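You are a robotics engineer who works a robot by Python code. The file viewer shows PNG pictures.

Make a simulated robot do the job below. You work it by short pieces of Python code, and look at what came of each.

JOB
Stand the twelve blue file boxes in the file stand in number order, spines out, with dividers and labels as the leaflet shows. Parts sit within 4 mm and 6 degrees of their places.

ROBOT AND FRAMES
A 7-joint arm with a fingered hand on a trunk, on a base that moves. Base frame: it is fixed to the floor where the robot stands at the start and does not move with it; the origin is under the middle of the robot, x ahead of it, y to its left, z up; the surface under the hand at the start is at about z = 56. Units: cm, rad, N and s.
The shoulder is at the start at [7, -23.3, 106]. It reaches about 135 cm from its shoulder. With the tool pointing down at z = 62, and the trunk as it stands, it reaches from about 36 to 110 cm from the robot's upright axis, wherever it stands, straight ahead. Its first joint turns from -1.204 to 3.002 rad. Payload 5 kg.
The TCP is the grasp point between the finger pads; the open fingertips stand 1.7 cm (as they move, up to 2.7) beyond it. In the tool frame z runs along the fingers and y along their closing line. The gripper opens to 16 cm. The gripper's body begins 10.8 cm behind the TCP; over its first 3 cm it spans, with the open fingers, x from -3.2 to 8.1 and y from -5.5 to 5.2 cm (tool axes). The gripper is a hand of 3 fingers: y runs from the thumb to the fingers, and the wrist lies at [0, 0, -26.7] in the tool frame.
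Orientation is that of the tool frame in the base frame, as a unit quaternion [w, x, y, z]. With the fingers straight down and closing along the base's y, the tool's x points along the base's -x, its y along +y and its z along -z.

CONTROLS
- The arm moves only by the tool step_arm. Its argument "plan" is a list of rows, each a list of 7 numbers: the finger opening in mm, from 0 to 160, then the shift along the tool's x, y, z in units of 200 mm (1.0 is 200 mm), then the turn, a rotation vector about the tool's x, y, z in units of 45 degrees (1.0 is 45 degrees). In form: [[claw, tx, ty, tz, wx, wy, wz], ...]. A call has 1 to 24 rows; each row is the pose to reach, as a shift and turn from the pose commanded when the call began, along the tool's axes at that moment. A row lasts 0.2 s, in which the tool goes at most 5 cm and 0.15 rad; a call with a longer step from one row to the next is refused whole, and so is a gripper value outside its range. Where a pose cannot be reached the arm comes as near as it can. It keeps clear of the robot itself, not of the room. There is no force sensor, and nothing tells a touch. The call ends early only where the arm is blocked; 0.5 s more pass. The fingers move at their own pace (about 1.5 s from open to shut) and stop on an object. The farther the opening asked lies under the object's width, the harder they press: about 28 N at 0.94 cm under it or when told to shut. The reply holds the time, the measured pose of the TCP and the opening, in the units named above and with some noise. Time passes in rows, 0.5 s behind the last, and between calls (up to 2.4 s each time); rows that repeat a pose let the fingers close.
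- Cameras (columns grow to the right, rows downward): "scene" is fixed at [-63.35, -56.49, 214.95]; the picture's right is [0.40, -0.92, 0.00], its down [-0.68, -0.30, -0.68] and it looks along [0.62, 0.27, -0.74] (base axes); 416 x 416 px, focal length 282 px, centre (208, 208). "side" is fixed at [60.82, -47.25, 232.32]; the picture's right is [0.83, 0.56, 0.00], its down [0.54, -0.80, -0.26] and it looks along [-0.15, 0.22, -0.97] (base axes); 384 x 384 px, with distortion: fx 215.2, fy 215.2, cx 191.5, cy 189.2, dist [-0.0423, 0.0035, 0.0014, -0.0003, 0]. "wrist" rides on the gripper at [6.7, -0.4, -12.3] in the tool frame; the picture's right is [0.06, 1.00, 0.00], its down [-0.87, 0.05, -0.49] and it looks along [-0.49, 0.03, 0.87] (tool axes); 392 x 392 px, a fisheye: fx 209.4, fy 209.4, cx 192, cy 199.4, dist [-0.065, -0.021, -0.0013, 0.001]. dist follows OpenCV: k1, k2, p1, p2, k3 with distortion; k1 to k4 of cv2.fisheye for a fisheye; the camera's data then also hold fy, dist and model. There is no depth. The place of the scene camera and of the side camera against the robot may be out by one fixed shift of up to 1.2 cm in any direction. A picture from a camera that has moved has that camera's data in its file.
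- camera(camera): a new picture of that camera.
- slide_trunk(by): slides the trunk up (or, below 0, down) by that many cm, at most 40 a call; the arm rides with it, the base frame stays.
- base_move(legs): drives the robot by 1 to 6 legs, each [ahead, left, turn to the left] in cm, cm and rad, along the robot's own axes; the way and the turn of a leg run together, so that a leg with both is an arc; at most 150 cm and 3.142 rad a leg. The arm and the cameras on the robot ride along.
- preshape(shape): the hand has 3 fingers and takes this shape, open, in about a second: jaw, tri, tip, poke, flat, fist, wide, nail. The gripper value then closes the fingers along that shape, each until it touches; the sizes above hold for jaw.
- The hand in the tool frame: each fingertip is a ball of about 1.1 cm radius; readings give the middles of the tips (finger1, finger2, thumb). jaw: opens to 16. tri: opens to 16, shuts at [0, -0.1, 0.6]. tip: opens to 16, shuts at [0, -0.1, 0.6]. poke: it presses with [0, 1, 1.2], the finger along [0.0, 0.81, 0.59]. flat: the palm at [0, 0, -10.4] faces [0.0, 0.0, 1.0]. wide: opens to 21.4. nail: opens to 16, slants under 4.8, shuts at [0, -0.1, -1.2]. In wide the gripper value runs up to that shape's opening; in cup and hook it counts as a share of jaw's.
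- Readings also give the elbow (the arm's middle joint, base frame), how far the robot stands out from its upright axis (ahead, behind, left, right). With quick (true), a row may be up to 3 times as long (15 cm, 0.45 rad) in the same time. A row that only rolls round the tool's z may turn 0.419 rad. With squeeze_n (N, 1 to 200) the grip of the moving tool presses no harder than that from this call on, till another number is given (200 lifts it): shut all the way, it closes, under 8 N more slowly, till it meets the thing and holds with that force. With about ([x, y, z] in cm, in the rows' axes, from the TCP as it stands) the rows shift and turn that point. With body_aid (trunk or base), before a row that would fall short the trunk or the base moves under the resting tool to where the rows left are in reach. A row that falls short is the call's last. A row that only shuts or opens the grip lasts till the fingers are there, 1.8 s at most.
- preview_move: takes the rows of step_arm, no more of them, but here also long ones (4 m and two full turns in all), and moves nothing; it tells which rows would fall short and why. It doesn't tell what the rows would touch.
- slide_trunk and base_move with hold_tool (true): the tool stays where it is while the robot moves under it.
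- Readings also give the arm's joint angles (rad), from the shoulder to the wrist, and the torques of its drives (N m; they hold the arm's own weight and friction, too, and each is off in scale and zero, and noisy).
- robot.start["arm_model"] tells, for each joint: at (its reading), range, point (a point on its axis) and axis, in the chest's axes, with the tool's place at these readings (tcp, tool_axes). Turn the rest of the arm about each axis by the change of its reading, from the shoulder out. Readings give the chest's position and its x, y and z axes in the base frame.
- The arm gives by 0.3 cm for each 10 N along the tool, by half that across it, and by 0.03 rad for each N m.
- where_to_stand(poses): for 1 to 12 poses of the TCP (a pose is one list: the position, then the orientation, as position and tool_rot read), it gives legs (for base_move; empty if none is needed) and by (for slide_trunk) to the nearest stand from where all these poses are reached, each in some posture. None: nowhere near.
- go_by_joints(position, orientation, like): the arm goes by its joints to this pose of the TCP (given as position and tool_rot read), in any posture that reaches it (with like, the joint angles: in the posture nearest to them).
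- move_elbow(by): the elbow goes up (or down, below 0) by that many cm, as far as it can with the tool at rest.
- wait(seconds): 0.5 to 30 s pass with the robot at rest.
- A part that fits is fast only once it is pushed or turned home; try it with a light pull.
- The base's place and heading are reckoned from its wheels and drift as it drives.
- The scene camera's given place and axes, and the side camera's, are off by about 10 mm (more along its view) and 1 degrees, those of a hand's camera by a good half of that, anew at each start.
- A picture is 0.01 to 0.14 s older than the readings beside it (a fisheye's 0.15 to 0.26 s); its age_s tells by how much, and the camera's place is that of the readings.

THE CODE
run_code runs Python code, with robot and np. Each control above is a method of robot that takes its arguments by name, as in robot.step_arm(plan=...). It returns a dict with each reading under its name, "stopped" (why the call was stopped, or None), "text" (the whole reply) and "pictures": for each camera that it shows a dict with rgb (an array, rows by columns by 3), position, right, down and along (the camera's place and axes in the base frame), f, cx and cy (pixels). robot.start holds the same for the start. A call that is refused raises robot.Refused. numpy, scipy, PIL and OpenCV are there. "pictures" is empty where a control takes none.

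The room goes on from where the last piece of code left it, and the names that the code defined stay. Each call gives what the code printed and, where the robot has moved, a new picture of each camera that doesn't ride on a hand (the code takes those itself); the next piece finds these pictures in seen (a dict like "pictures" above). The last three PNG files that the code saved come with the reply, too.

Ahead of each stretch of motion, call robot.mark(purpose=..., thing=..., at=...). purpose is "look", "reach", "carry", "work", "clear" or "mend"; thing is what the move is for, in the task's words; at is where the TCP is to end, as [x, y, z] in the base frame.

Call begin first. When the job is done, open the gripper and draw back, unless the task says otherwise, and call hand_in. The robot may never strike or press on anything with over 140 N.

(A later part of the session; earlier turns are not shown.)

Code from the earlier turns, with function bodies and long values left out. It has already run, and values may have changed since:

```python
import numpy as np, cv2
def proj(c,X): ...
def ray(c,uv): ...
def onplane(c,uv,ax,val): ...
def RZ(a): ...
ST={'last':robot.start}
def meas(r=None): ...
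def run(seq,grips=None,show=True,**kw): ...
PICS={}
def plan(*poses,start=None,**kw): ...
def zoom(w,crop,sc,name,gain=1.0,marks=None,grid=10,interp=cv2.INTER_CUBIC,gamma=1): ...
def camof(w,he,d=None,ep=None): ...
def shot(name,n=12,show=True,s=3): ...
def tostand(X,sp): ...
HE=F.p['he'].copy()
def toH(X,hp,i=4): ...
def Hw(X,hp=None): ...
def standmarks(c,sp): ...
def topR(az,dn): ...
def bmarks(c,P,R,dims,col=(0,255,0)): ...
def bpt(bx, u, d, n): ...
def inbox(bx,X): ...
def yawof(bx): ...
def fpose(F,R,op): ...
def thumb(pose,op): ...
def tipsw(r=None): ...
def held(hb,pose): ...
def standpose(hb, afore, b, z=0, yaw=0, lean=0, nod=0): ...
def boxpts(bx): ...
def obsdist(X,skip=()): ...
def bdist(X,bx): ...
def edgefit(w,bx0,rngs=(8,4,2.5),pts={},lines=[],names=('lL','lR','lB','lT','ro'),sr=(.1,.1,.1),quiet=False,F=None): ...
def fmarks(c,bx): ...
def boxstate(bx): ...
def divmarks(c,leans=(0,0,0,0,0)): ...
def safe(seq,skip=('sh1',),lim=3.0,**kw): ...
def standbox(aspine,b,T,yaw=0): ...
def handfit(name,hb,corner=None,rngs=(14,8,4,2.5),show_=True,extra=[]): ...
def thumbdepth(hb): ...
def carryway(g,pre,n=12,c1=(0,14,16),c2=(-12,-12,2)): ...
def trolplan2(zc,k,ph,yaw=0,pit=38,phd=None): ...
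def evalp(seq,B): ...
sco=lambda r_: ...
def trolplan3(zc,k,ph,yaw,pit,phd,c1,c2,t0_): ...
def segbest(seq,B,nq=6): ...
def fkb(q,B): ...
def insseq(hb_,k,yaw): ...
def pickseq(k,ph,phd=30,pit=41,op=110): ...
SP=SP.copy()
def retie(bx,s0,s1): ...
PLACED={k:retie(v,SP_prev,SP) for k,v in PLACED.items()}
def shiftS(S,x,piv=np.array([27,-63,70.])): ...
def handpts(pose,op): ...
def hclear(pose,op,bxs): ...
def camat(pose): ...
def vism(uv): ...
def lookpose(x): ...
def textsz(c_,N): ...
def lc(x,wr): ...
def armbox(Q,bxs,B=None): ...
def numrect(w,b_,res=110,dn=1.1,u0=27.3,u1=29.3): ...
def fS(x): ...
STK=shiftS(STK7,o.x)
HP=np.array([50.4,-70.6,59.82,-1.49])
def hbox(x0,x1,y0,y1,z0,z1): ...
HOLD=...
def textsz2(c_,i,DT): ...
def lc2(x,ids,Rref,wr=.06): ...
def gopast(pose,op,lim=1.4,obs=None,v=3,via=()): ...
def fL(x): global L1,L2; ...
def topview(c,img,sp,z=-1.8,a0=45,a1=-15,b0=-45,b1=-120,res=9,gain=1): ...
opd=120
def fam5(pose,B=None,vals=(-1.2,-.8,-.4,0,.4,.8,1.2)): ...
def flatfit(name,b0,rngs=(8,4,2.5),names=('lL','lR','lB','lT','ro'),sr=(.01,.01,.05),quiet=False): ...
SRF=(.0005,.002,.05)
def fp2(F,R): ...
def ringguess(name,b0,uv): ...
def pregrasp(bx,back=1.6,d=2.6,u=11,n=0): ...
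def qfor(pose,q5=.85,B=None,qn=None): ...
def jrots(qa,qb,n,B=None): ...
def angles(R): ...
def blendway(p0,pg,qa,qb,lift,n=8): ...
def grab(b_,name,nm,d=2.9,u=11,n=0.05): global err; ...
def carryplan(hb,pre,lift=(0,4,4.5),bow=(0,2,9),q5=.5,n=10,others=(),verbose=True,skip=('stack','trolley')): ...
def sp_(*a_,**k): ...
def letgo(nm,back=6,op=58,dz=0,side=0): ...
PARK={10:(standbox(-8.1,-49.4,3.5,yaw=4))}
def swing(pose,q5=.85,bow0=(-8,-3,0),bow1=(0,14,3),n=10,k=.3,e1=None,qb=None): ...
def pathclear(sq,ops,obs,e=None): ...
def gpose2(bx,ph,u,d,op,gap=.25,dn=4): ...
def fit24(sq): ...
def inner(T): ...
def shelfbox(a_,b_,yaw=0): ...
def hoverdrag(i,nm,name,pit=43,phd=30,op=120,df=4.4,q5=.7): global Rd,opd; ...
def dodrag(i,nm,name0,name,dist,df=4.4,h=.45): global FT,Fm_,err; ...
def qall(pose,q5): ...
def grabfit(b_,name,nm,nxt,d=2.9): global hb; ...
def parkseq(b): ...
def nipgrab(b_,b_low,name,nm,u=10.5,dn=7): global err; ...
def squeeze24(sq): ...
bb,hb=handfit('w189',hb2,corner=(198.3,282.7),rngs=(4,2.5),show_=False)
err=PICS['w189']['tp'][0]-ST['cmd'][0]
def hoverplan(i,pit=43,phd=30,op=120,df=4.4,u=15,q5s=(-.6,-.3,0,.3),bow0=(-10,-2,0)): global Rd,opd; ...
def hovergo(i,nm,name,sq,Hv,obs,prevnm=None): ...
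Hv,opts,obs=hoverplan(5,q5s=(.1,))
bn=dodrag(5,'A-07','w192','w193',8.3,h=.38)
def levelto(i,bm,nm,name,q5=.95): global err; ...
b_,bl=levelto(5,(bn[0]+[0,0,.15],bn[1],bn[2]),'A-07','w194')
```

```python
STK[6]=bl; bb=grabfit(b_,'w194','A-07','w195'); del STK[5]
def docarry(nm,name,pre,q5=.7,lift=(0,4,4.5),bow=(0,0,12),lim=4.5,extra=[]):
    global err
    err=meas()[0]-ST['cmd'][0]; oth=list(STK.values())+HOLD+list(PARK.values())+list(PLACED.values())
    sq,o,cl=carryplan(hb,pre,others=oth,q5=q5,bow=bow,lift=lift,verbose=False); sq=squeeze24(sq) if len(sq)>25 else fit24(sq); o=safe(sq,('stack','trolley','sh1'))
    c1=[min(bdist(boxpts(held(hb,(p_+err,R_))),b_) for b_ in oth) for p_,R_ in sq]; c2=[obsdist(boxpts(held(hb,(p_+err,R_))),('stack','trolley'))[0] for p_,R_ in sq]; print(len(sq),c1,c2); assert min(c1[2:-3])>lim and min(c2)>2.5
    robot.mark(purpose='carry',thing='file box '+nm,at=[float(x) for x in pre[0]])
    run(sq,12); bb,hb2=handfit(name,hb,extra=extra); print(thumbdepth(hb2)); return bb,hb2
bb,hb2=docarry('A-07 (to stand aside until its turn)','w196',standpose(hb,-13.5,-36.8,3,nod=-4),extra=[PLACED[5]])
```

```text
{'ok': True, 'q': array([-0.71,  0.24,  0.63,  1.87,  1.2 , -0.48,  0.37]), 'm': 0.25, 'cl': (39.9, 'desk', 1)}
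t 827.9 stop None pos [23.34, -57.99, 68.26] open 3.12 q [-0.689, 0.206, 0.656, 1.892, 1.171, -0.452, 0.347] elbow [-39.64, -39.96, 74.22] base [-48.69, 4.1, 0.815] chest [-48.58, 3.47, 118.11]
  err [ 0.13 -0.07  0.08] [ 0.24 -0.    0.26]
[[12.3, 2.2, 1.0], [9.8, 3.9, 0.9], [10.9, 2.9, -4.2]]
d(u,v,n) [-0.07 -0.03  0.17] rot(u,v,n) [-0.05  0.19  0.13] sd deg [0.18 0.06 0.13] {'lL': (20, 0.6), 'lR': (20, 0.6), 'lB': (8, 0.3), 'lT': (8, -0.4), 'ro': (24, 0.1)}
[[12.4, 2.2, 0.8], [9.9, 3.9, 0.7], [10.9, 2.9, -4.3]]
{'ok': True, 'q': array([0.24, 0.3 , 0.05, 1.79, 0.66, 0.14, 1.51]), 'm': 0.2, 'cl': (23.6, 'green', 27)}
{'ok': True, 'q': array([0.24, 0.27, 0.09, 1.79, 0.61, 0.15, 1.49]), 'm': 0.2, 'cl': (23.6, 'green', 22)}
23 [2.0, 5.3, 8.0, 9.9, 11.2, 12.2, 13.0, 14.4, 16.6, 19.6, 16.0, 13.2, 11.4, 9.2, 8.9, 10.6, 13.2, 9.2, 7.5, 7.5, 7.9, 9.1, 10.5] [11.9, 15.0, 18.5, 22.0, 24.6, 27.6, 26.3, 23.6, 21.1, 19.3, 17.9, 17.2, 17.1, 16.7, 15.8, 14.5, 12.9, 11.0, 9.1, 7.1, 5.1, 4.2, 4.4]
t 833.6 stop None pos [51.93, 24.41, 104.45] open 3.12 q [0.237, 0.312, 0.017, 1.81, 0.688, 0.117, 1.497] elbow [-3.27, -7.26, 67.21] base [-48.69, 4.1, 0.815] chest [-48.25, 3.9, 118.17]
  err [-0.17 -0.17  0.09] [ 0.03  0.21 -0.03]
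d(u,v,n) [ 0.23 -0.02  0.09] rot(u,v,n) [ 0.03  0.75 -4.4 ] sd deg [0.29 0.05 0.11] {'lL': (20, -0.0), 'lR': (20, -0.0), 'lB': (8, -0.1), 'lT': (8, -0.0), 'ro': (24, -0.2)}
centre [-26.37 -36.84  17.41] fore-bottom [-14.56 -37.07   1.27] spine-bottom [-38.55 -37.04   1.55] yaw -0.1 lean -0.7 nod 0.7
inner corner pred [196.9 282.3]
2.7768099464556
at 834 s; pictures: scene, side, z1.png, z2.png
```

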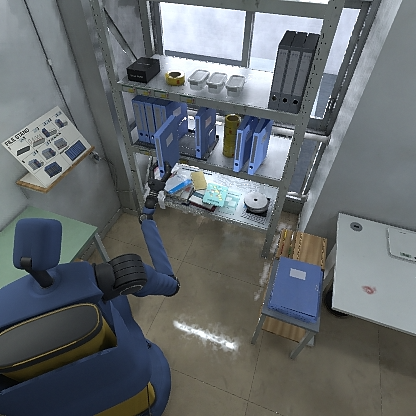

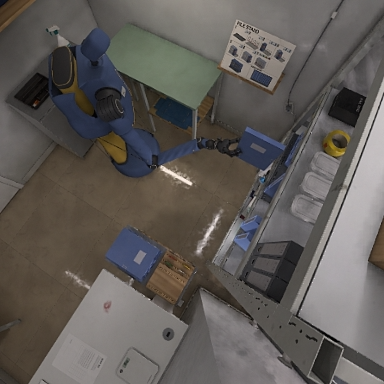

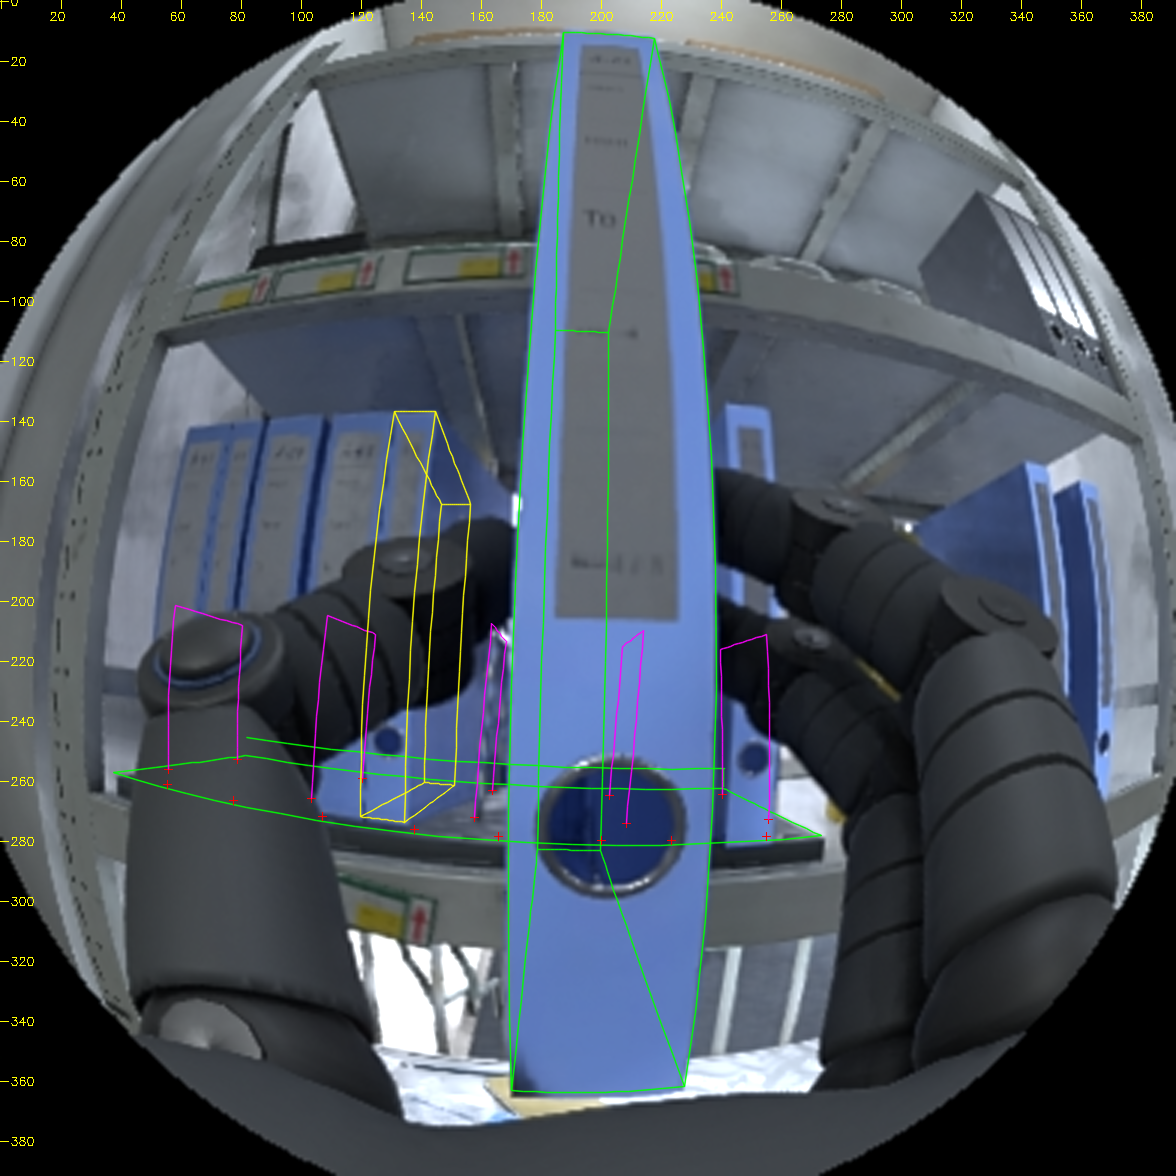

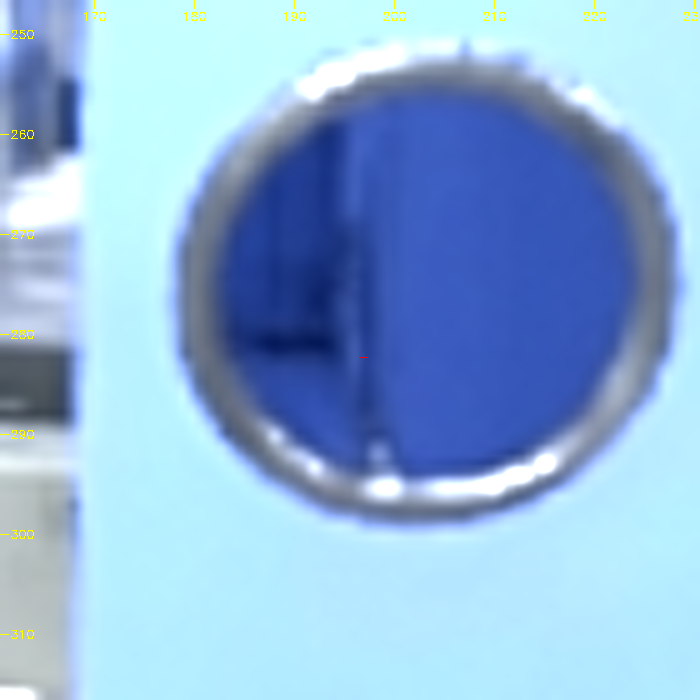

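```python
bb,hb=handfit('w196',hb2,corner=(194.3,282),rngs=(4,2.5),show_=False); err=PICS['w196']['tp'][0]-ST['cmd'][0]
sq=plan(sp_(-3,-37,1.0,nod=.3),sp_(11,-37.3,.8,nod=.4),sp_(15.7,-37.4,.3,nod=.7),sp_(15.9,-37.4,-.45,nod=.8),v=3.5); o=safe(sq,('sh1',)); cl=pathclear(sq,50,[PARK[10],PLACED[5]],err); assert cl>1
robot.mark(purpose='carry',thing='file box A-07 (to stand aside until its turn)',at=[float(x) for x in sq[-1][0]])
run(sq,12); bb,hb2=handfit('w197',hb,rngs=(8,4,2.5),show_=False); assert abs(tostand(bb[0],SP)[0][2]-15.9)<.35 and abs(tostand(bb[0],SP)[0][0]-3.9)<.7
letgo('A-07',op=54); w=shot('w198',show=False); c=camof(w,HE)
b7=edgefit(w,standbox(-8.1,-37.4,3.5),rngs=(8,4,2.5),sr=(.002,.02,.004)); boxstate(b7); PARK[7]=b7
zoom(w,(0,0,392,392),3,'z1.png',marks=fmarks(c,b7)+standmarks(c,SP)+divmarks(c,(0,3,3,3,3)),gain=1.2,grid=20)
```

```text
d(u,v,n) [-0. -0.  0.] rot(u,v,n) [1.03 0.01 0.04] sd deg [0.12 0.04 0.08] {'lL': (20, 0.0), 'lR': (20, -0.0), 'lB': (8, -0.1), 'lT': (8, -0.1), 'ro': (24, -0.1)}
centre [-26.38 -36.63  17.41] fore-bottom [-14.55 -36.64   1.28] spine-bottom [-38.54 -37.04   1.55] yaw 1.0 lean -0.8 nod 0.6
{'ok': True, 'q': array([0.75, 0.4 , 0.07, 0.87, 0.55, 0.46, 1.78]), 'm': 0.73, 'cl': (24.5, 'green', 0)}
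hand clear [24.7, 21.6, 18.6, 15.6, 12.7, 9.9, 7.6, 5.6, 4.1, 3.2, 3.1]
t 836.2 stop None pos [82.52, 26.28, 102.8] open 3.12 q [0.742, 0.386, 0.099, 0.92, 0.518, 0.463, 1.737] elbow [14.65, 5.69, 82.14] base [-48.7, 4.1, 0.815] chest [-48.07, 3.93, 117.9]
  err [-0.02  0.02  0.11] [-0.05 -0.3   0.2 ]
d(u,v,n) [-0.01 -0.   -0.01] rot(u,v,n) [ 0.07 -0.01  0.18] sd deg [0.3  0.05 0.11] {'lL': (20, -0.2), 'lR': (20, -0.1), 'lB': (8, -0.3), 'lT': (8, 0.1), 'ro': (24, -0.3)}
centre [  4.24 -37.29  15.84] fore-bottom [ 16.17 -37.26  -0.21] spine-bottom [ -7.83 -37.35  -0.11] yaw 0.2 lean -0.0 nod 0.2
{'ok': True, 'q': array([0.61, 0.38, 0.1 , 1.12, 0.55, 0.36, 1.72]), 'm': 0.78, 'cl': (27.0, 'tape', 0)}
t 838.3 stop None pos [76.53, 25.82, 102.76] open 5.46 q [0.604, 0.375, 0.086, 1.155, 0.562, 0.342, 1.709] elbow [10.58, 2.28, 77.4] base [-48.69, 4.1, 0.815] chest [-48.12, 3.84, 118.06]
  err [-0.03 -0.    0.07] [ 0.09  0.22 -0.  ]
d(u,v,n) [-0.02 -0.42 -0.18] rot(u,v,n) [ 0.01  0.1  -0.62] sd deg [0.11 0.06 0.2 ] {'lL': (20, -0.3), 'lR': (20, -0.3), 'lB': (8, -0.1), 'lT': (8, 0.0), 'ro': (24, 0.2)}
centre [  4.38 -37.21  15.85] fore-bottom [ 16.21 -37.23  -0.28] spine-bottom [ -7.79 -37.24  -0.02] yaw 0.0 lean -0.1 nod 0.6
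at 839 s; pictures: scene, side, z1.png
```

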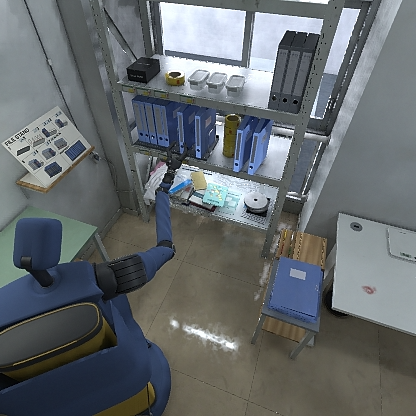

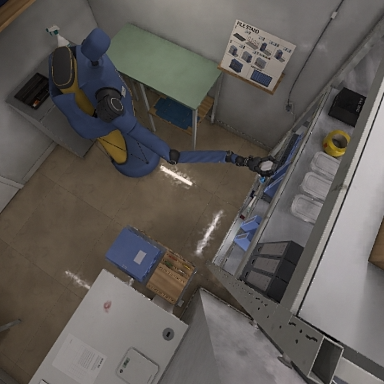

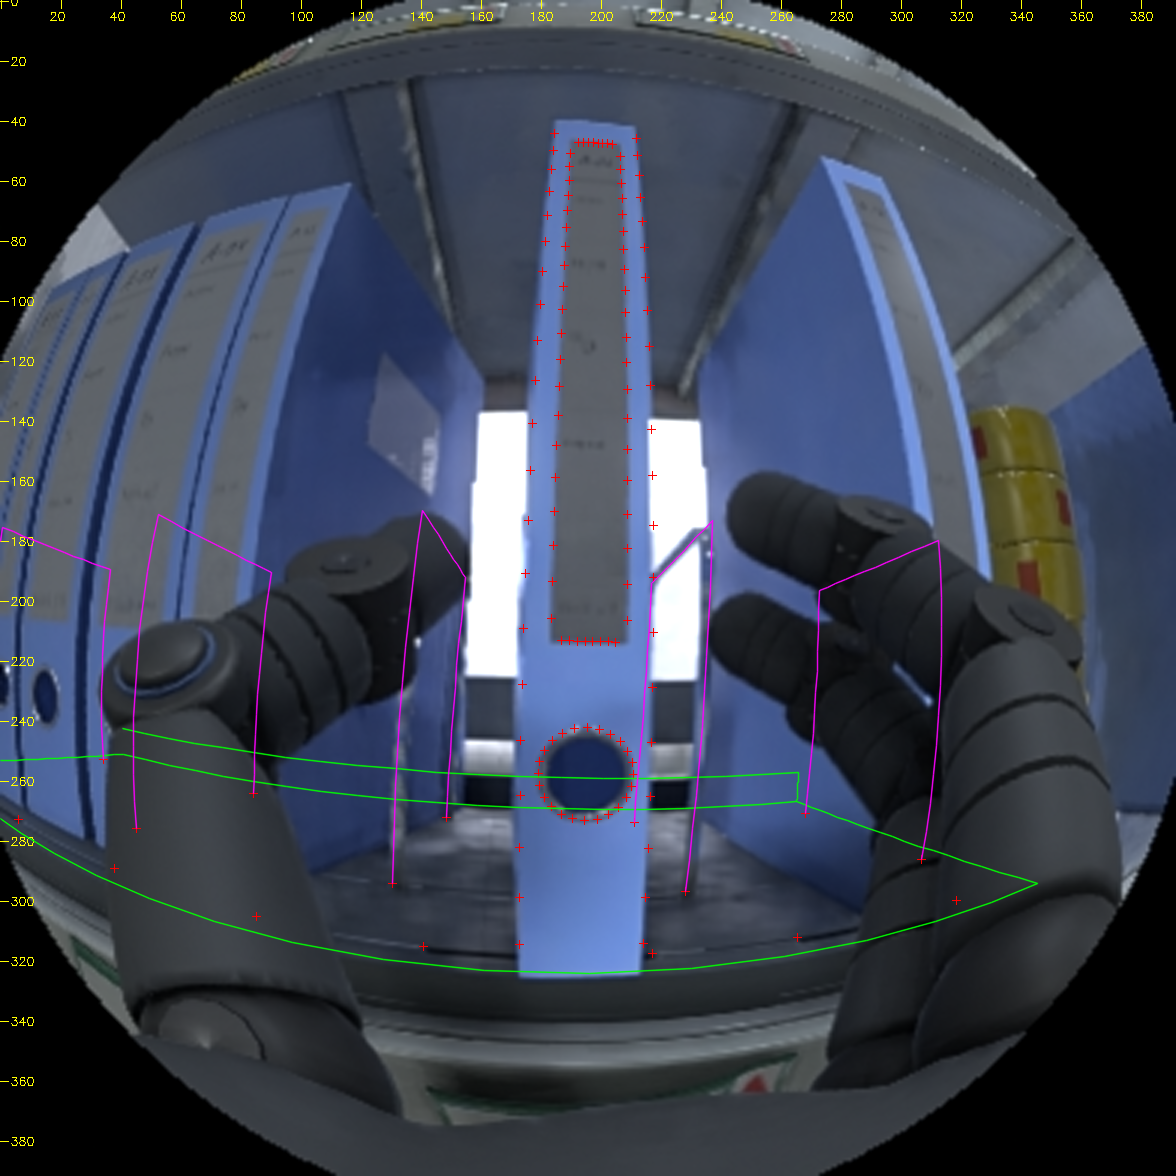

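```python
def toedge(i,nm,name,prevnm):
    pg=gpose2(STK[i],32,10.5,-1.4,46,gap=.4,dn=7); sq,o=swing(pg,q5=1.0,e1=np.zeros(3)); sq=fit24(sq); obs=list(STK.values())+HOLD+list(PARK.values())+list(PLACED.values()); ops=[ST['grip']]*2+[46]*(len(sq)-2)
    cl=pathclear(sq,ops,obs,np.zeros(3)); o=safe(sq,('stack','trolley','sh1')); print(len(sq),o['Q'][:,4].max()); assert cl>.6
    k=max(0,len(sq)-24)
    if k: robot.mark(purpose='clear',thing='file box '+prevnm,at=[float(x) for x in sq[k-1][0]]); run(sq[:k],ops[:k],show=False)
    robot.mark(purpose='reach',thing='file box '+nm,at=[float(x) for x in pg[0]])
    run(sq[k:],ops[k:]); w=shot(name,show=False); c=camof(w,HE)
    b_=flatfit(name,STK[i],sr=SRF); bl=flatfit(name,STK[i+1],sr=SRF); print(inbox(b_,tipsw()).tolist(),'overhang',inbox(bl,bpt(b_,10.5,0,0)))
    zoom(w,(0,0,392,392),3,'z1.png',marks=fmarks(c,b_)+fmarks(c,bl),gain=1.2,grid=20); return b_,bl
b_,bl=toedge(6,'A-12','w199','A-07')
```

```text
{'ok': True, 'q': array([-0.69,  0.15,  0.74,  1.88,  1.02, -0.54,  0.39]), 'm': 0.37, 'cl': (29.5, 'tape', 0)}
hand clear [3.4, 5.4, 7.9, 10.6, 12.5, 15.1, 18.1, 21.6, 23.9, 25.8, 27.7, 29.9, 32.5, 35.2, 35.5, 32.0, 28.5, 24.9, 21.4, 17.8, 14.2, 10.6, 7.0, 3.5, 1.5, 0.9]
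{'ok': True, 'q': array([-0.69,  0.15,  0.74,  1.88,  1.02, -0.54,  0.39]), 'm': 0.37, 'cl': (29.5, 'tape', 0)}
26 1.097718190954774
t 845.2 stop None pos [21.62, -59.95, 65.07] open 4.47 q [-0.754, 0.222, 0.648, 1.894, 1.14, -0.593, 0.424] elbow [-40.66, -42.36, 76.77] base [-48.7, 4.09, 0.815] chest [-48.56, 3.5, 118.06]
  err [ 0.2  -0.04 -0.02] [ 0.08 -0.03  0.13]
d(u,v,n) [ 0.01 -0.07  0.05] rot(u,v,n) [0.   0.11 0.28] sd deg [0.03 0.06 0.18] {'lL': (20, 0.7), 'lR': (20, 0.5), 'lB': (8, 0.4), 'lT': (8, -0.2), 'ro': (24, 0.0)}
  spine@11 [ 22.06 -61.39  64.71] yaw 4.1 n [ 0. -0.  1.]
d(u,v,n) [ 0.81  0.8  -0.  ] rot(u,v,n) [ 0.    0.26 -2.16] sd deg [0.03 0.12 0.38] {'lL': (18, 0.6), 'lR': (20, 0.4), 'lB': (2, 1.5), 'lT': (8, -0.1), 'ro': (18, 0.2)}
  spine@11 [ 23.04 -63.39  61.26] yaw 2.6 n [0. 0. 1.]
[[12.5, -1.3, 1.8], [9.9, 0.3, 1.8], [10.7, -1.5, -4.9]] overhang [ 9.6 -2.   3.4]
at 845 s; pictures: scene, side, z1.png
```

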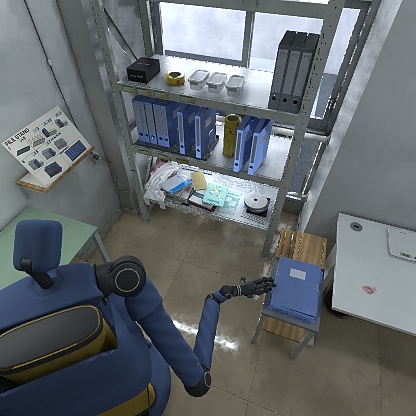

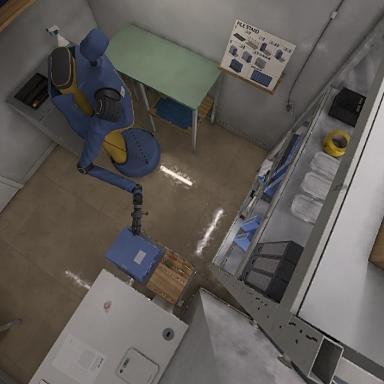

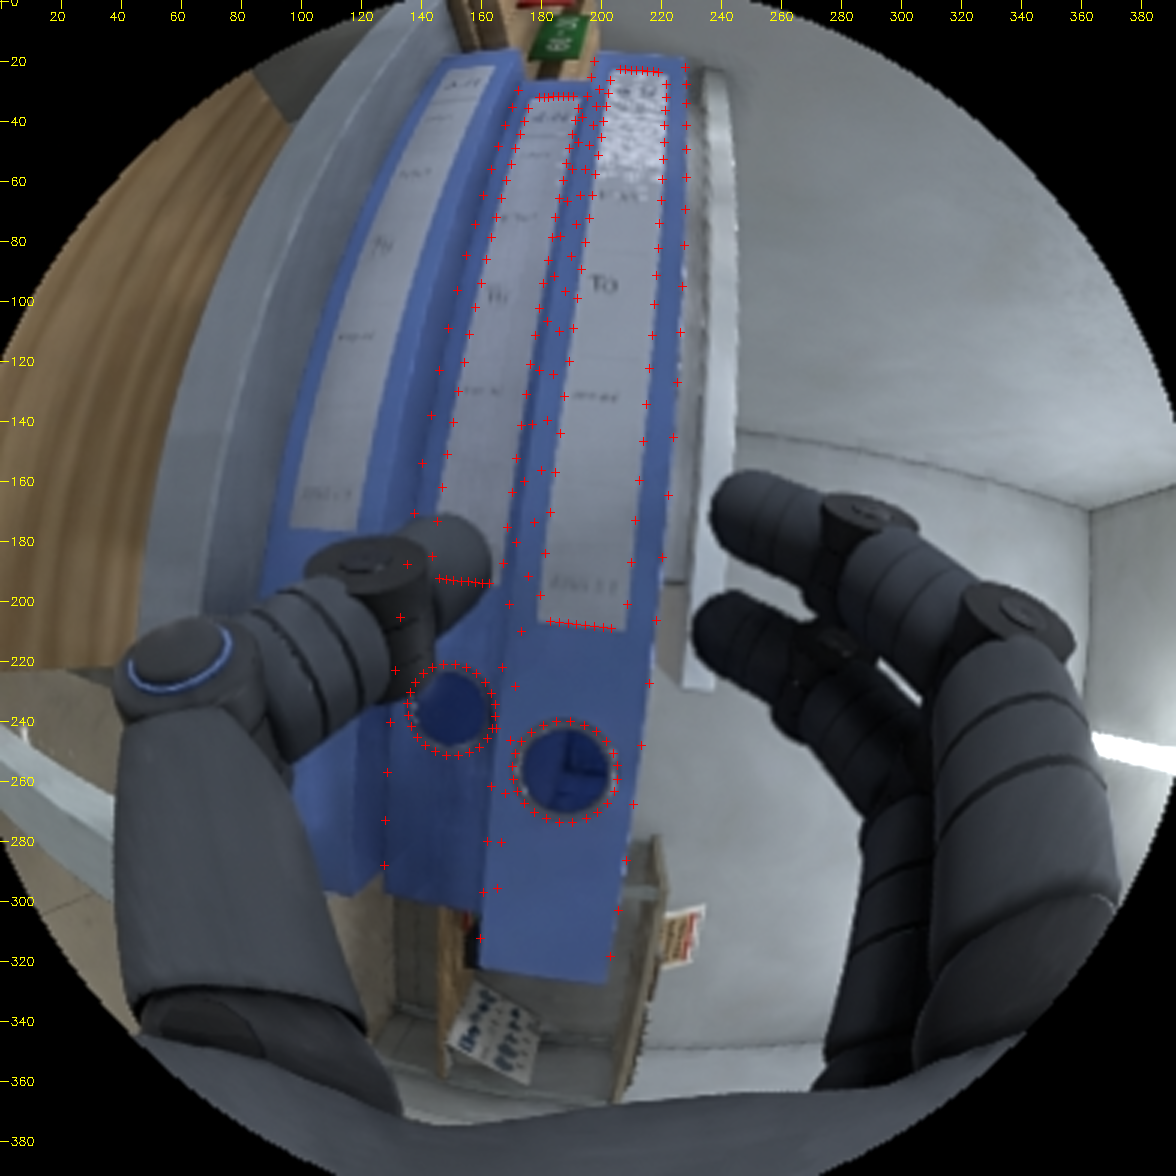

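```python
STK[7]=bl; bn=nipgrab(b_,bl,'w199','A-12'); w=shot('w200',show=False); c=camof(w,HE)
bn=flatfit('w200',bn,sr=SRF); bln=flatfit('w200',bl,sr=SRF); b8n=flatfit('w200',STK[8],sr=SRF); print(inbox(bn,tipsw()).tolist(),'overhang',inbox(bln,bpt(bn,10.5,0,0)))
zoom(w,(60,0,330,392),3,'z1.png',marks=fmarks(c,bn)+fmarks(c,bln)+fmarks(c,b8n),gain=1.2,grid=20)
```

```text
overhang 2.0
{'ok': True, 'q': array([-0.78,  0.23,  0.68,  1.84,  1.07, -0.59,  0.51]), 'm': 0.37, 'cl': (35.6, 'desk', 2)}
nip [[12.2, 0.7, 0.9], [9.7, 2.4, 0.8], [10.5, 0.8, -4.5]] 3.24
d(u,v,n) [-0.25 -0.12  0.  ] rot(u,v,n) [ 0.   -0.04 -0.81] sd deg [0.03 0.06 0.16] {'lL': (20, 0.6), 'lR': (20, 0.6), 'lB': (8, 0.4), 'lT': (8, -0.3), 'ro': (24, 0.3)}
  spine@11 [ 21.64 -59.05  64.72] yaw 3.3 n [ 0. -0.  1.]
d(u,v,n) [-0.12 -0.45 -0.17] rot(u,v,n) [-0.   -0.08  0.78] sd deg [0.03 0.12 0.42] {'lL': (18, -0.5), 'lR': (20, -0.5), 'lB': (2, 0.6), 'lT': (8, 0.1), 'ro': (12, 0.8)}
  spine@11 [ 22.94 -63.83  61.09] yaw 3.4 n [0. 0. 1.]
d(u,v,n) [0.06 1.69 0.59] rot(u,v,n) [-0.    1.6  -3.84] sd deg [0.03 0.27 0.48] {'lL': (20, -0.0), 'lR': (20, -0.1), 'lB': (8, -0.2), 'lT': (8, -0.1), 'ro': (3, 2.1)}
  spine@11 [ 23.37 -60.15  58.31] yaw -1.2 n [0.03 0.   1.  ]
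[[12.3, 0.7, 1.6], [9.8, 2.3, 1.6], [10.6, 0.7, -5.0]] overhang [ 9.5 -4.9  3.6]
at 849 s; pictures: scene, side, z1.png
```

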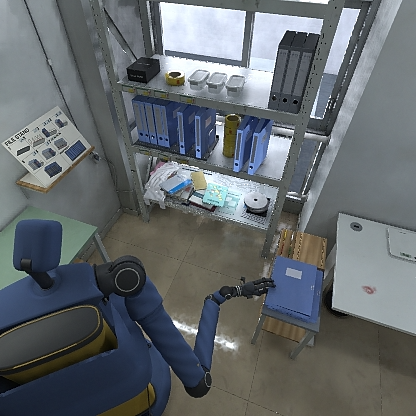

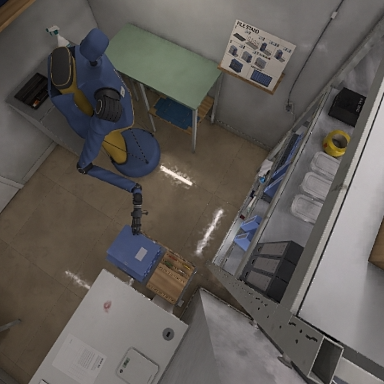

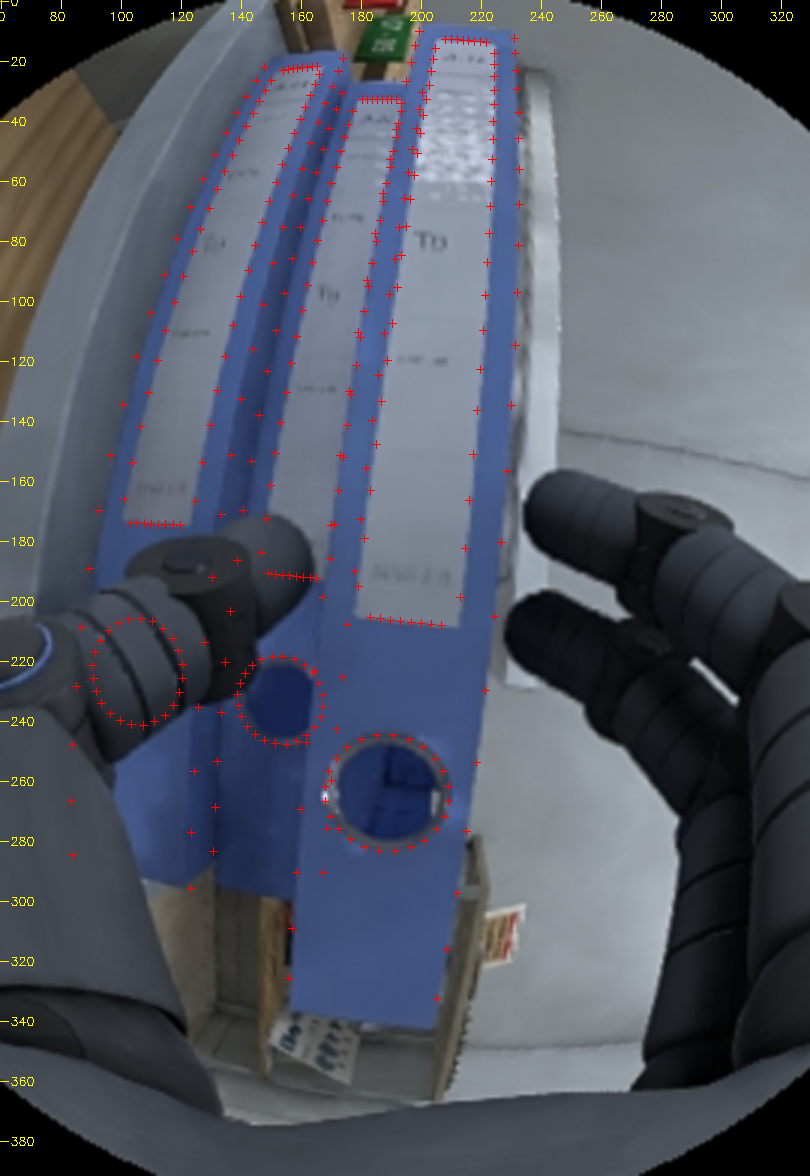

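```python
STK[7]=(bl[0]*.5+bln[0]*.5,bl[1],bl[2]); bb=grabfit(bn,'w200','A-12','w201'); del STK[6]
bb,hb2=docarry('A-12 (to stand aside until its turn)','w202',standpose(hb,-14,-97.4,1.4,nod=-4),lift=(-.5,4.5,6),bow=(-2,2,12),q5=.5,extra=[PARK[11]])
```

```text
{'ok': True, 'q': array([-0.77,  0.23,  0.63,  1.78,  1.13, -0.43,  0.53]), 'm': 0.34, 'cl': (36.1, 'desk', 1)}
t 850.8 stop None pos [21.52, -61.61, 64.75] open 3.08 q [-0.775, 0.23, 0.62, 1.806, 1.145, -0.429, 0.518] elbow [-40.78, -43.04, 77.5] base [-48.69, 4.1, 0.815] chest [-48.63, 3.48, 118.2]
  err [ 0.04 -0.01 -0.05] [-0.06 -0.17  0.11]
[[12.3, 2.2, 0.8], [9.8, 3.9, 0.8], [11.0, 2.9, -4.3]]
d(u,v,n) [-0.01  0.02  0.06] rot(u,v,n) [-0.04 -0.01  0.07] sd deg [0.18 0.05 0.13] {'lL': (20, 0.6), 'lR': (20, 0.7), 'lB': (8, 0.3), 'lT': (8, -0.3), 'ro': (24, 0.1)}
[[12.3, 2.3, 0.7], [9.8, 3.9, 0.7], [11.0, 2.9, -4.4]]
{'ok': True, 'q': array([-0.52,  0.64,  0.81,  1.68,  0.54,  0.27,  2.37]), 'm': 0.28, 'cl': (33.0, 'postR', 24)}
{'ok': True, 'q': array([-0.52,  0.64,  0.81,  1.68,  0.54,  0.27,  2.37]), 'm': 0.28, 'cl': (33.0, 'postR', 23)}
24 [1.4, 4.4, 7.7, 10.3, 12.6, 14.6, 16.4, 18.1, 19.4, 20.4, 21.2, 21.7, 22.0, 22.8, 24.1, 24.4, 23.0, 20.7, 18.5, 16.3, 14.1, 12.1, 10.2, 6.7] [8.9, 11.2, 13.0, 14.5, 15.1, 15.9, 17.0, 18.5, 20.0, 21.5, 23.0, 22.5, 20.4, 18.6, 17.0, 15.3, 13.8, 12.5, 11.5, 10.8, 10.0, 7.7, 5.6, 4.1]
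t 856.1 stop None pos [56.24, -36.06, 102.68] open 3.03 q [-0.543, 0.656, 0.798, 1.705, 0.571, 0.237, 2.374] elbow [-14.09, -46.33, 80.26] base [-48.7, 4.1, 0.815] chest [-48.26, 3.51, 118.16]
  err [ 0.08 -0.   -0.15] [-0.08  0.4  -0.13]
d(u,v,n) [ 0.25 -0.08  0.15] rot(u,v,n) [ 0.1   1.19 -4.17] sd deg [0.31 0.05 0.12] {'lL': (20, -0.2), 'lR': (20, -0.3), 'lB': (8, -0.3), 'lT': (8, 0.1), 'ro': (24, -0.2)}
centre [-26.42 -97.38  15.74] fore-bottom [-14.57 -97.73  -0.37] spine-bottom [-38.57 -97.73  -0.14] yaw -0.0 lean -1.3 nod 0.5
inner corner pred [196.1 281. ]
2.714028767963807
at 856 s; pictures: scene, side, z1.png, z2.png
```

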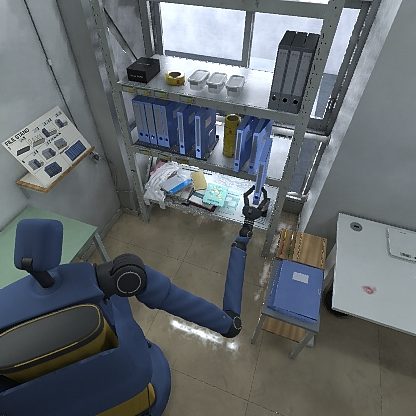

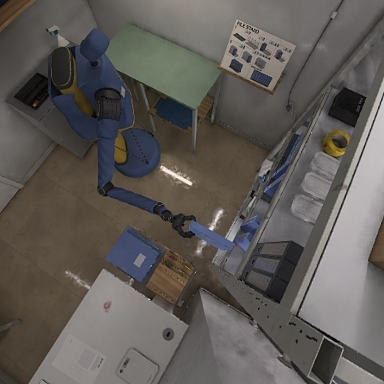

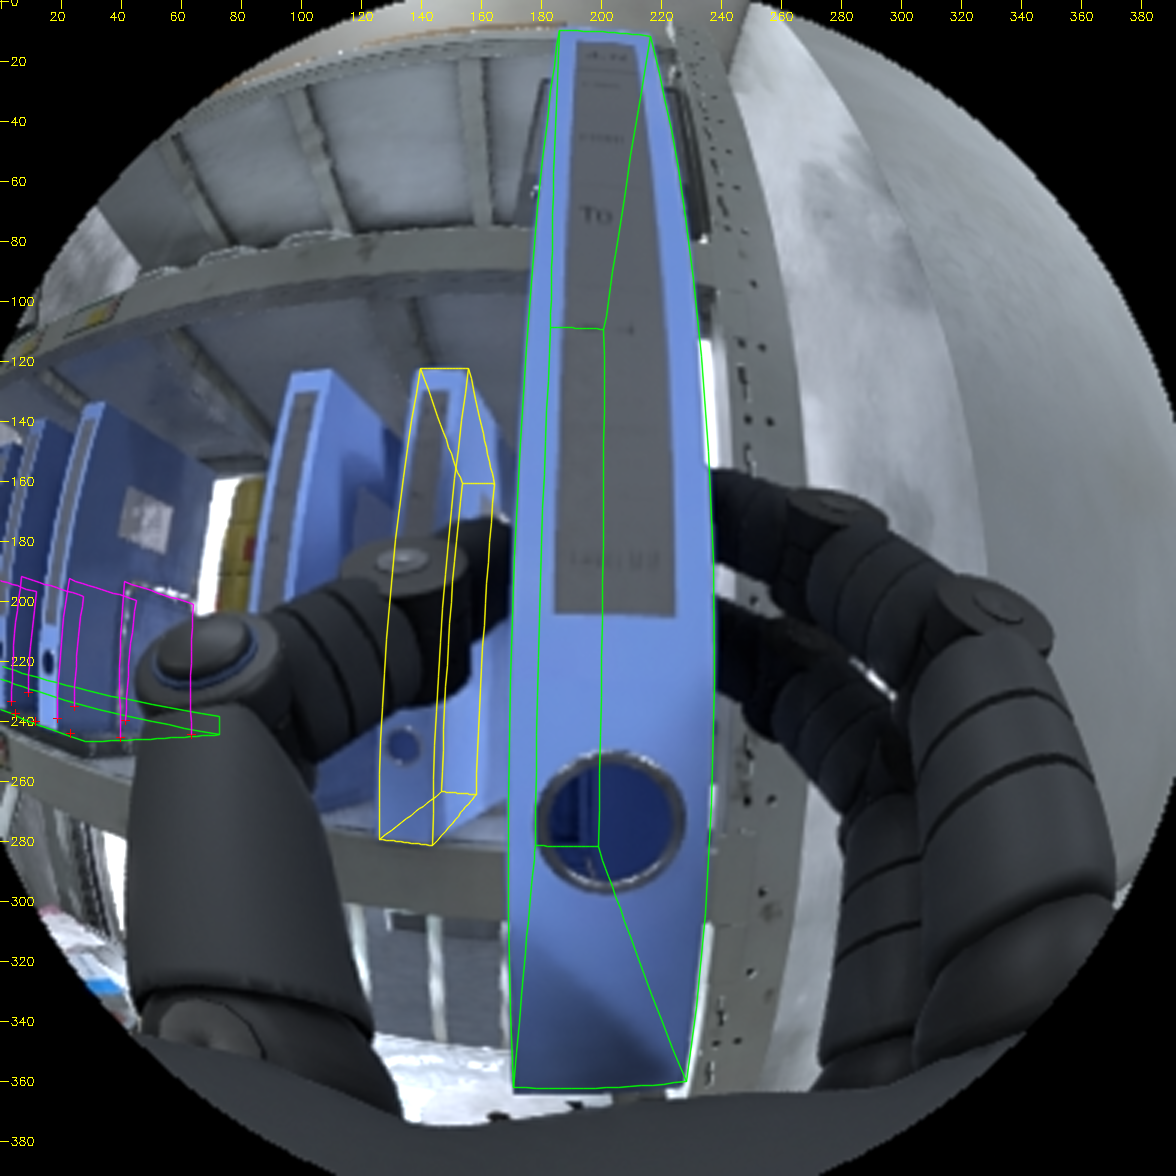

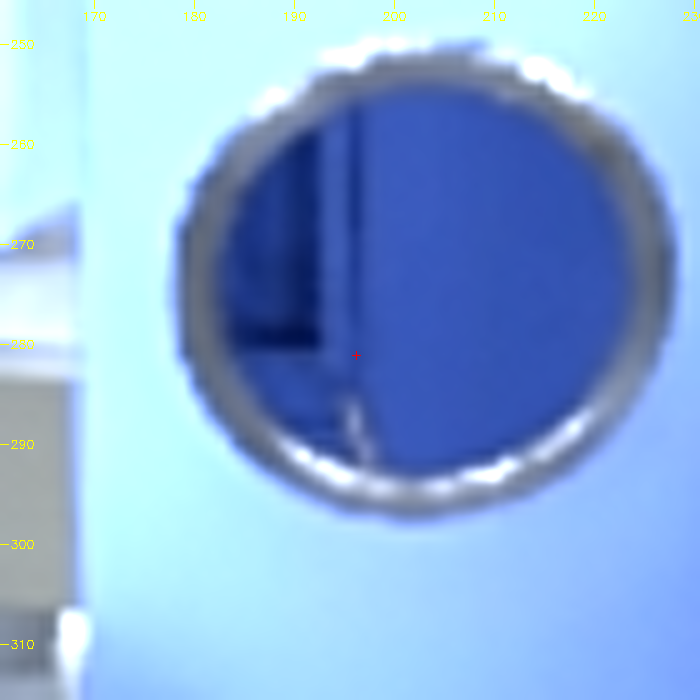

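```python
bb,hb=handfit('w202',hb2,corner=(192.6,280.6),rngs=(4,2.5),show_=False); err=PICS['w202']['tp'][0]-ST['cmd'][0]
w=PICS['w202']; c=camof(w,HE)
def ona(c,uv,a_):
    o_=tostand(c['position'],SP)[0]; d=ray(c,uv)@RZ(SP[3]); return o_+d*((a_-o_[0])/d[:,0])[:,None]
print(ona(c,[(238.5,114),(241.5,150),(236,308),(243,120),(265,120)],-10.2).round(1).tolist(),ona(c,[(238.5,114),(241.5,150),(236,308)],-5).round(1).tolist())
zoom(w,(220,90,290,170),9,'z1.png',gain=1.5)
LB=tostand(onplane(c,[(144,281),(168.5,266)],2,SP[2]-1.75),SP); print(LB.round(1),'lid end',LB[0,1]+(LB[1,1]-LB[0,1])/(LB[1,0]-LB[0,0])*23.5)
sq=parkseq(-97.2); X,r_=handpts((sq[-1][0]+err,sq[-1][1]),48); Xs=tostand(X,SP); j=np.argsort(Xs[:,1]-r_)[:8]; print(np.c_[Xs[j],r_[j]].round(1))
```

```text
d(u,v,n) [-0.   -0.01  0.  ] rot(u,v,n) [1.43 0.01 0.06] sd deg [0.13 0.05 0.1 ] {'lL': (20, -0.2), 'lR': (20, -0.3), 'lB': (8, -0.3), 'lT': (8, 0.0), 'ro': (24, -0.1)}
centre [-26.42 -97.08  15.74] fore-bottom [-14.56 -97.13  -0.36] spine-bottom [-38.55 -97.73  -0.14] yaw 1.4 lean -1.3 nod 0.5
[[-10.2, -107.6, 34.1], [-10.2, -107.8, 25.1], [-10.2, -107.6, -7.3], [-10.2, -108.5, 32.6], [-10.2, -114.0, 33.6]] [[-5.0, -109.1, 37.6], [-5.0, -109.3, 27.4], [-5.0, -109.1, -9.4]]
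[[-10.9 -89.5  -1.8]
 [  8.8 -92.9  -1.8]] lid end -93.5316361380488
[[ -13.4 -103.     6.7    1.2]
 [ -13.4 -103.     6.7    1.2]
 [ -11.5 -103.     4.3    1.2]
 [ -11.5 -103.     4.3    1.2]
 [ -12.4 -102.6    7.4    1.2]
 [ -10.5 -102.6    5.1    1.2]
 [ -14.8 -102.4    5.5    1.3]
 [ -12.9 -102.3    3.2    1.3]]
at 856 s; pictures: z1.png
```

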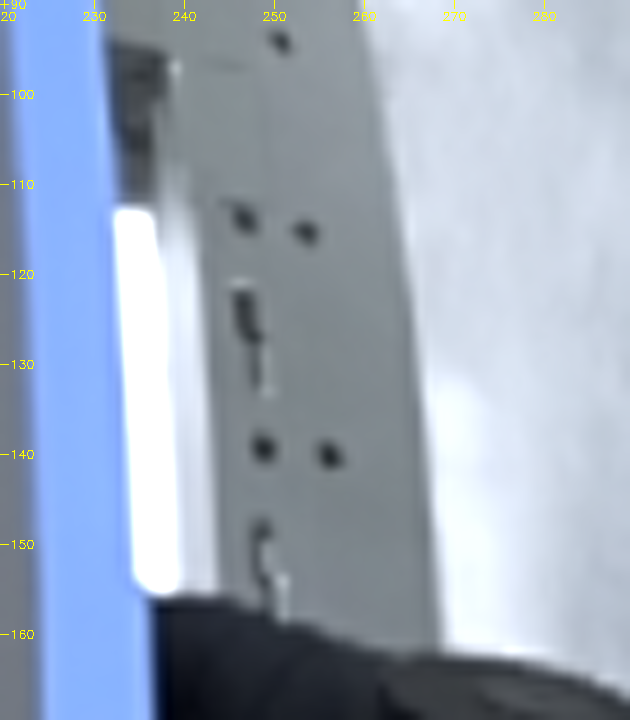

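```python
sq=parkseq(-97.8); o=safe(sq,('sh1',)); cl=pathclear(sq,48,[PARK[11]],err); assert cl>.5
robot.mark(purpose='carry',thing='file box A-12 (to stand aside until its turn)',at=[float(x) for x in sq[-1][0]])
r=run(sq,12); bb,hb2=handfit('w203',hb,rngs=(8,4,2.5),show_=False); cc=tostand(bb[0],SP)[0]; assert abs(cc[2]-14)<.35 and abs(cc[0]-1.2)<.7
letgo('A-12',op=48); w=shot('w204',show=False); c=camof(w,HE)
b12=edgefit(w,shelfbox(-11,-97.8),rngs=(8,4,2.5),sr=(.002,.02,.004)); boxstate(b12); PARK[12]=b12
zoom(w,(0,0,392,392),2.5,'z1.png',marks=fmarks(c,b12)+fmarks(c,PARK[11])+fmarks(c,PARK[8]),gain=1.1,grid=20)
```

```text
{'ok': True, 'q': array([0.18, 0.9 , 0.45, 0.87, 0.46, 0.53, 2.39]), 'm': 0.6, 'cl': (8.4, 'postR', 9)}
hand clear [22.3, 19.1, 15.9, 12.8, 9.8, 6.9, 4.5, 2.8, 1.3, 0.9]
t 858.6 stop None pos [83.81, -34.26, 100.99] open 3.03 q [0.157, 0.897, 0.447, 0.92, 0.478, 0.497, 2.388] elbow [11.38, -31.56, 85.23] base [-48.7, 4.1, 0.815] chest [-48.21, 3.43, 117.98]
  err [ 0.08  0.15 -0.01] [-0.07 -0.22  0.06]
d(u,v,n) [-0.02 -0.   -0.02] rot(u,v,n) [ 0.15 -0.1   0.15] sd deg [0.34 0.05 0.12] {'lL': (20, -0.2), 'lR': (20, -0.3), 'lB': (8, -0.3), 'lT': (8, 0.2), 'ro': (23, -0.3)}
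centre [  1.14 -97.62  14.09] fore-bottom [ 13.03 -97.57  -2.  ] spine-bottom [-10.97 -97.68  -1.83] yaw 0.3 lean -0.0 nod 0.4
{'ok': True, 'q': array([-0.04,  0.86,  0.55,  1.1 ,  0.51,  0.42,  2.4 ]), 'm': 0.6, 'cl': (9.9, 'postR', 0)}
t 861.3 stop None pos [77.69, -34.67, 101.02] open 4.88 q [-0.063, 0.86, 0.543, 1.147, 0.529, 0.389, 2.407] elbow [5.39, -36.54, 83.09] base [-48.7, 4.1, 0.815] chest [-48.06, 3.53, 118.04]
  err [-0.05  0.18  0.02] [-0.17 -0.07  0.11]
d(u,v,n) [-0.01  0.14 -0.32] rot(u,v,n) [ 0.01  0.04 -1.2 ] sd deg [0.12 0.07 0.21] {'lL': (20, -0.5), 'lR': (20, -0.6), 'lB': (8, -0.2), 'lT': (8, 0.0), 'ro': (24, 0.2)}
centre [  0.99 -97.47  13.94] fore-bottom [ 12.65 -97.48  -2.31] spine-bottom [-11.34 -97.48  -1.81] yaw 0.0 lean -0.0 nod 1.2
at 861 s; pictures: scene, side, z1.png
```

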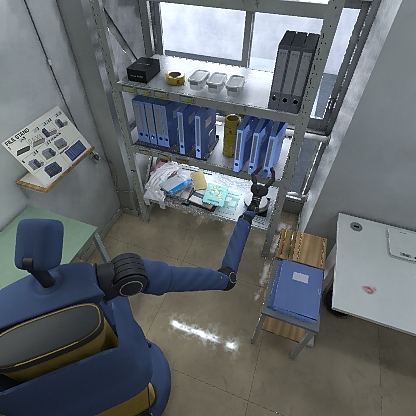

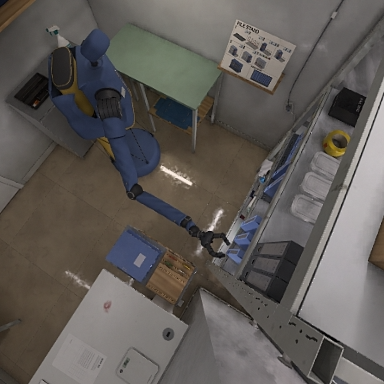

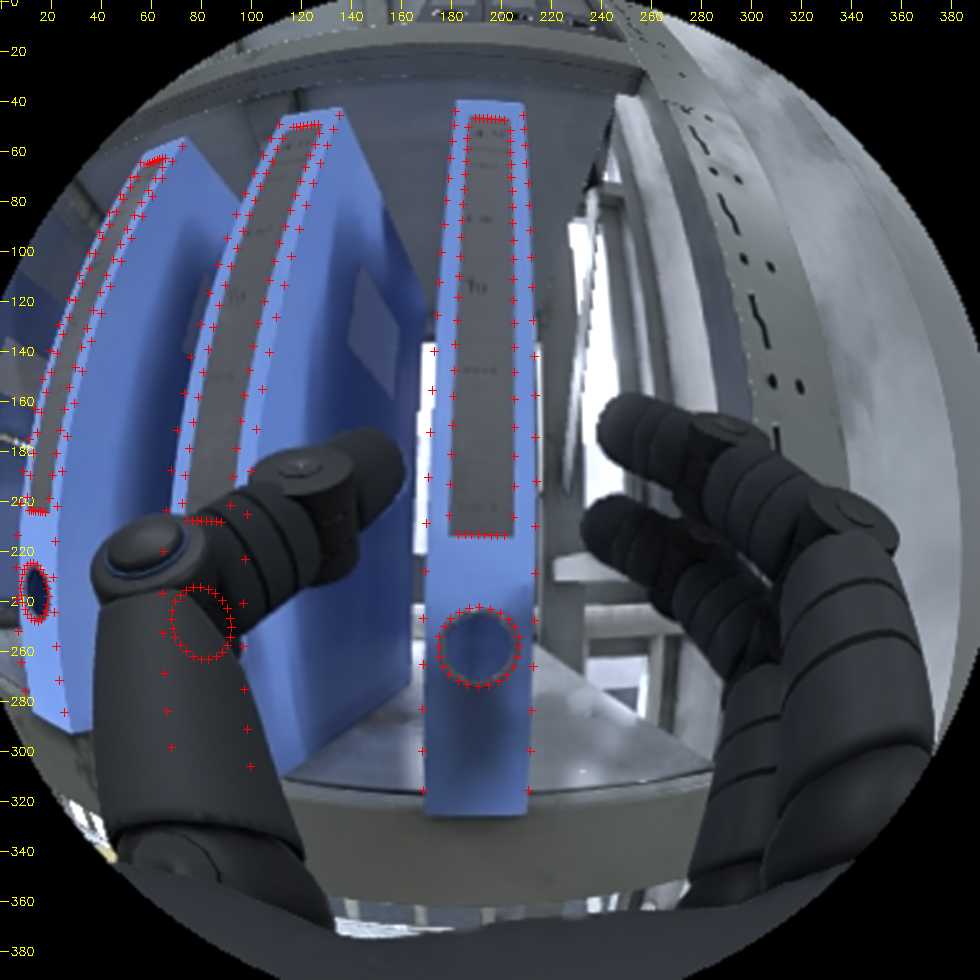

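```python
w=PICS['w193']; c=camof(w,HE); E_t=onplane(c,[(107.5,283),(122,200),(145,130),(185,55),(215,13)],2,55.9); print(E_t.round(1).tolist(),toH(E_t,HP).round(1).tolist())
X=Hw(np.array([[-14.3,y_,-3.8] for y_ in (-62,-50,-40,-30)])) if False else np.vstack([Hw(np.array([-14.3,y_,-3.8])) for y_ in np.linspace(-62,0,20)])
zoom(w,(60,0,300,330),3.5,'z1.png',marks=[(proj(c,X),(255,0,0))],gain=1.5,grid=20)
for pit,phd,op,df in ((47,25,140,4.2),(50,25,135,4.2),(55,25,84,4.0),(57,25,84,4.0)):
    Rd_=topR(yawof(STK[7])-90+phd,pit); p_=fpose(bpt(STK[7],15,df,.75),Rd_,op); print(pit,op,thumb(p_,op).round(1),hclear(p_,op,[STK[8]]),hclear(p_,op,HOLD))
```

```text
[[9.1, -59.7, 55.9], [20.6, -57.7, 55.9], [28.3, -56.7, 55.9], [38.7, -56.3, 55.9], [49.4, -55.8, 55.9]] [[-14.2, -60.3, -3.9], [-15.3, -48.7, -3.9], [-15.6, -40.9, -3.9], [-15.2, -30.5, -3.9], [-14.8, -19.8, -3.9]]
47 140 [ 21.7 -56.9  52.5] 3.1 0.8
50 135 [ 21.6 -56.8  53.5] 3.1 0.8
55 84 [ 23.1 -59.5  57.5] 1.3 0.5
57 84 [ 23.  -59.3  57.8] 1.4 0.8
at 861 s; pictures: z1.png
```

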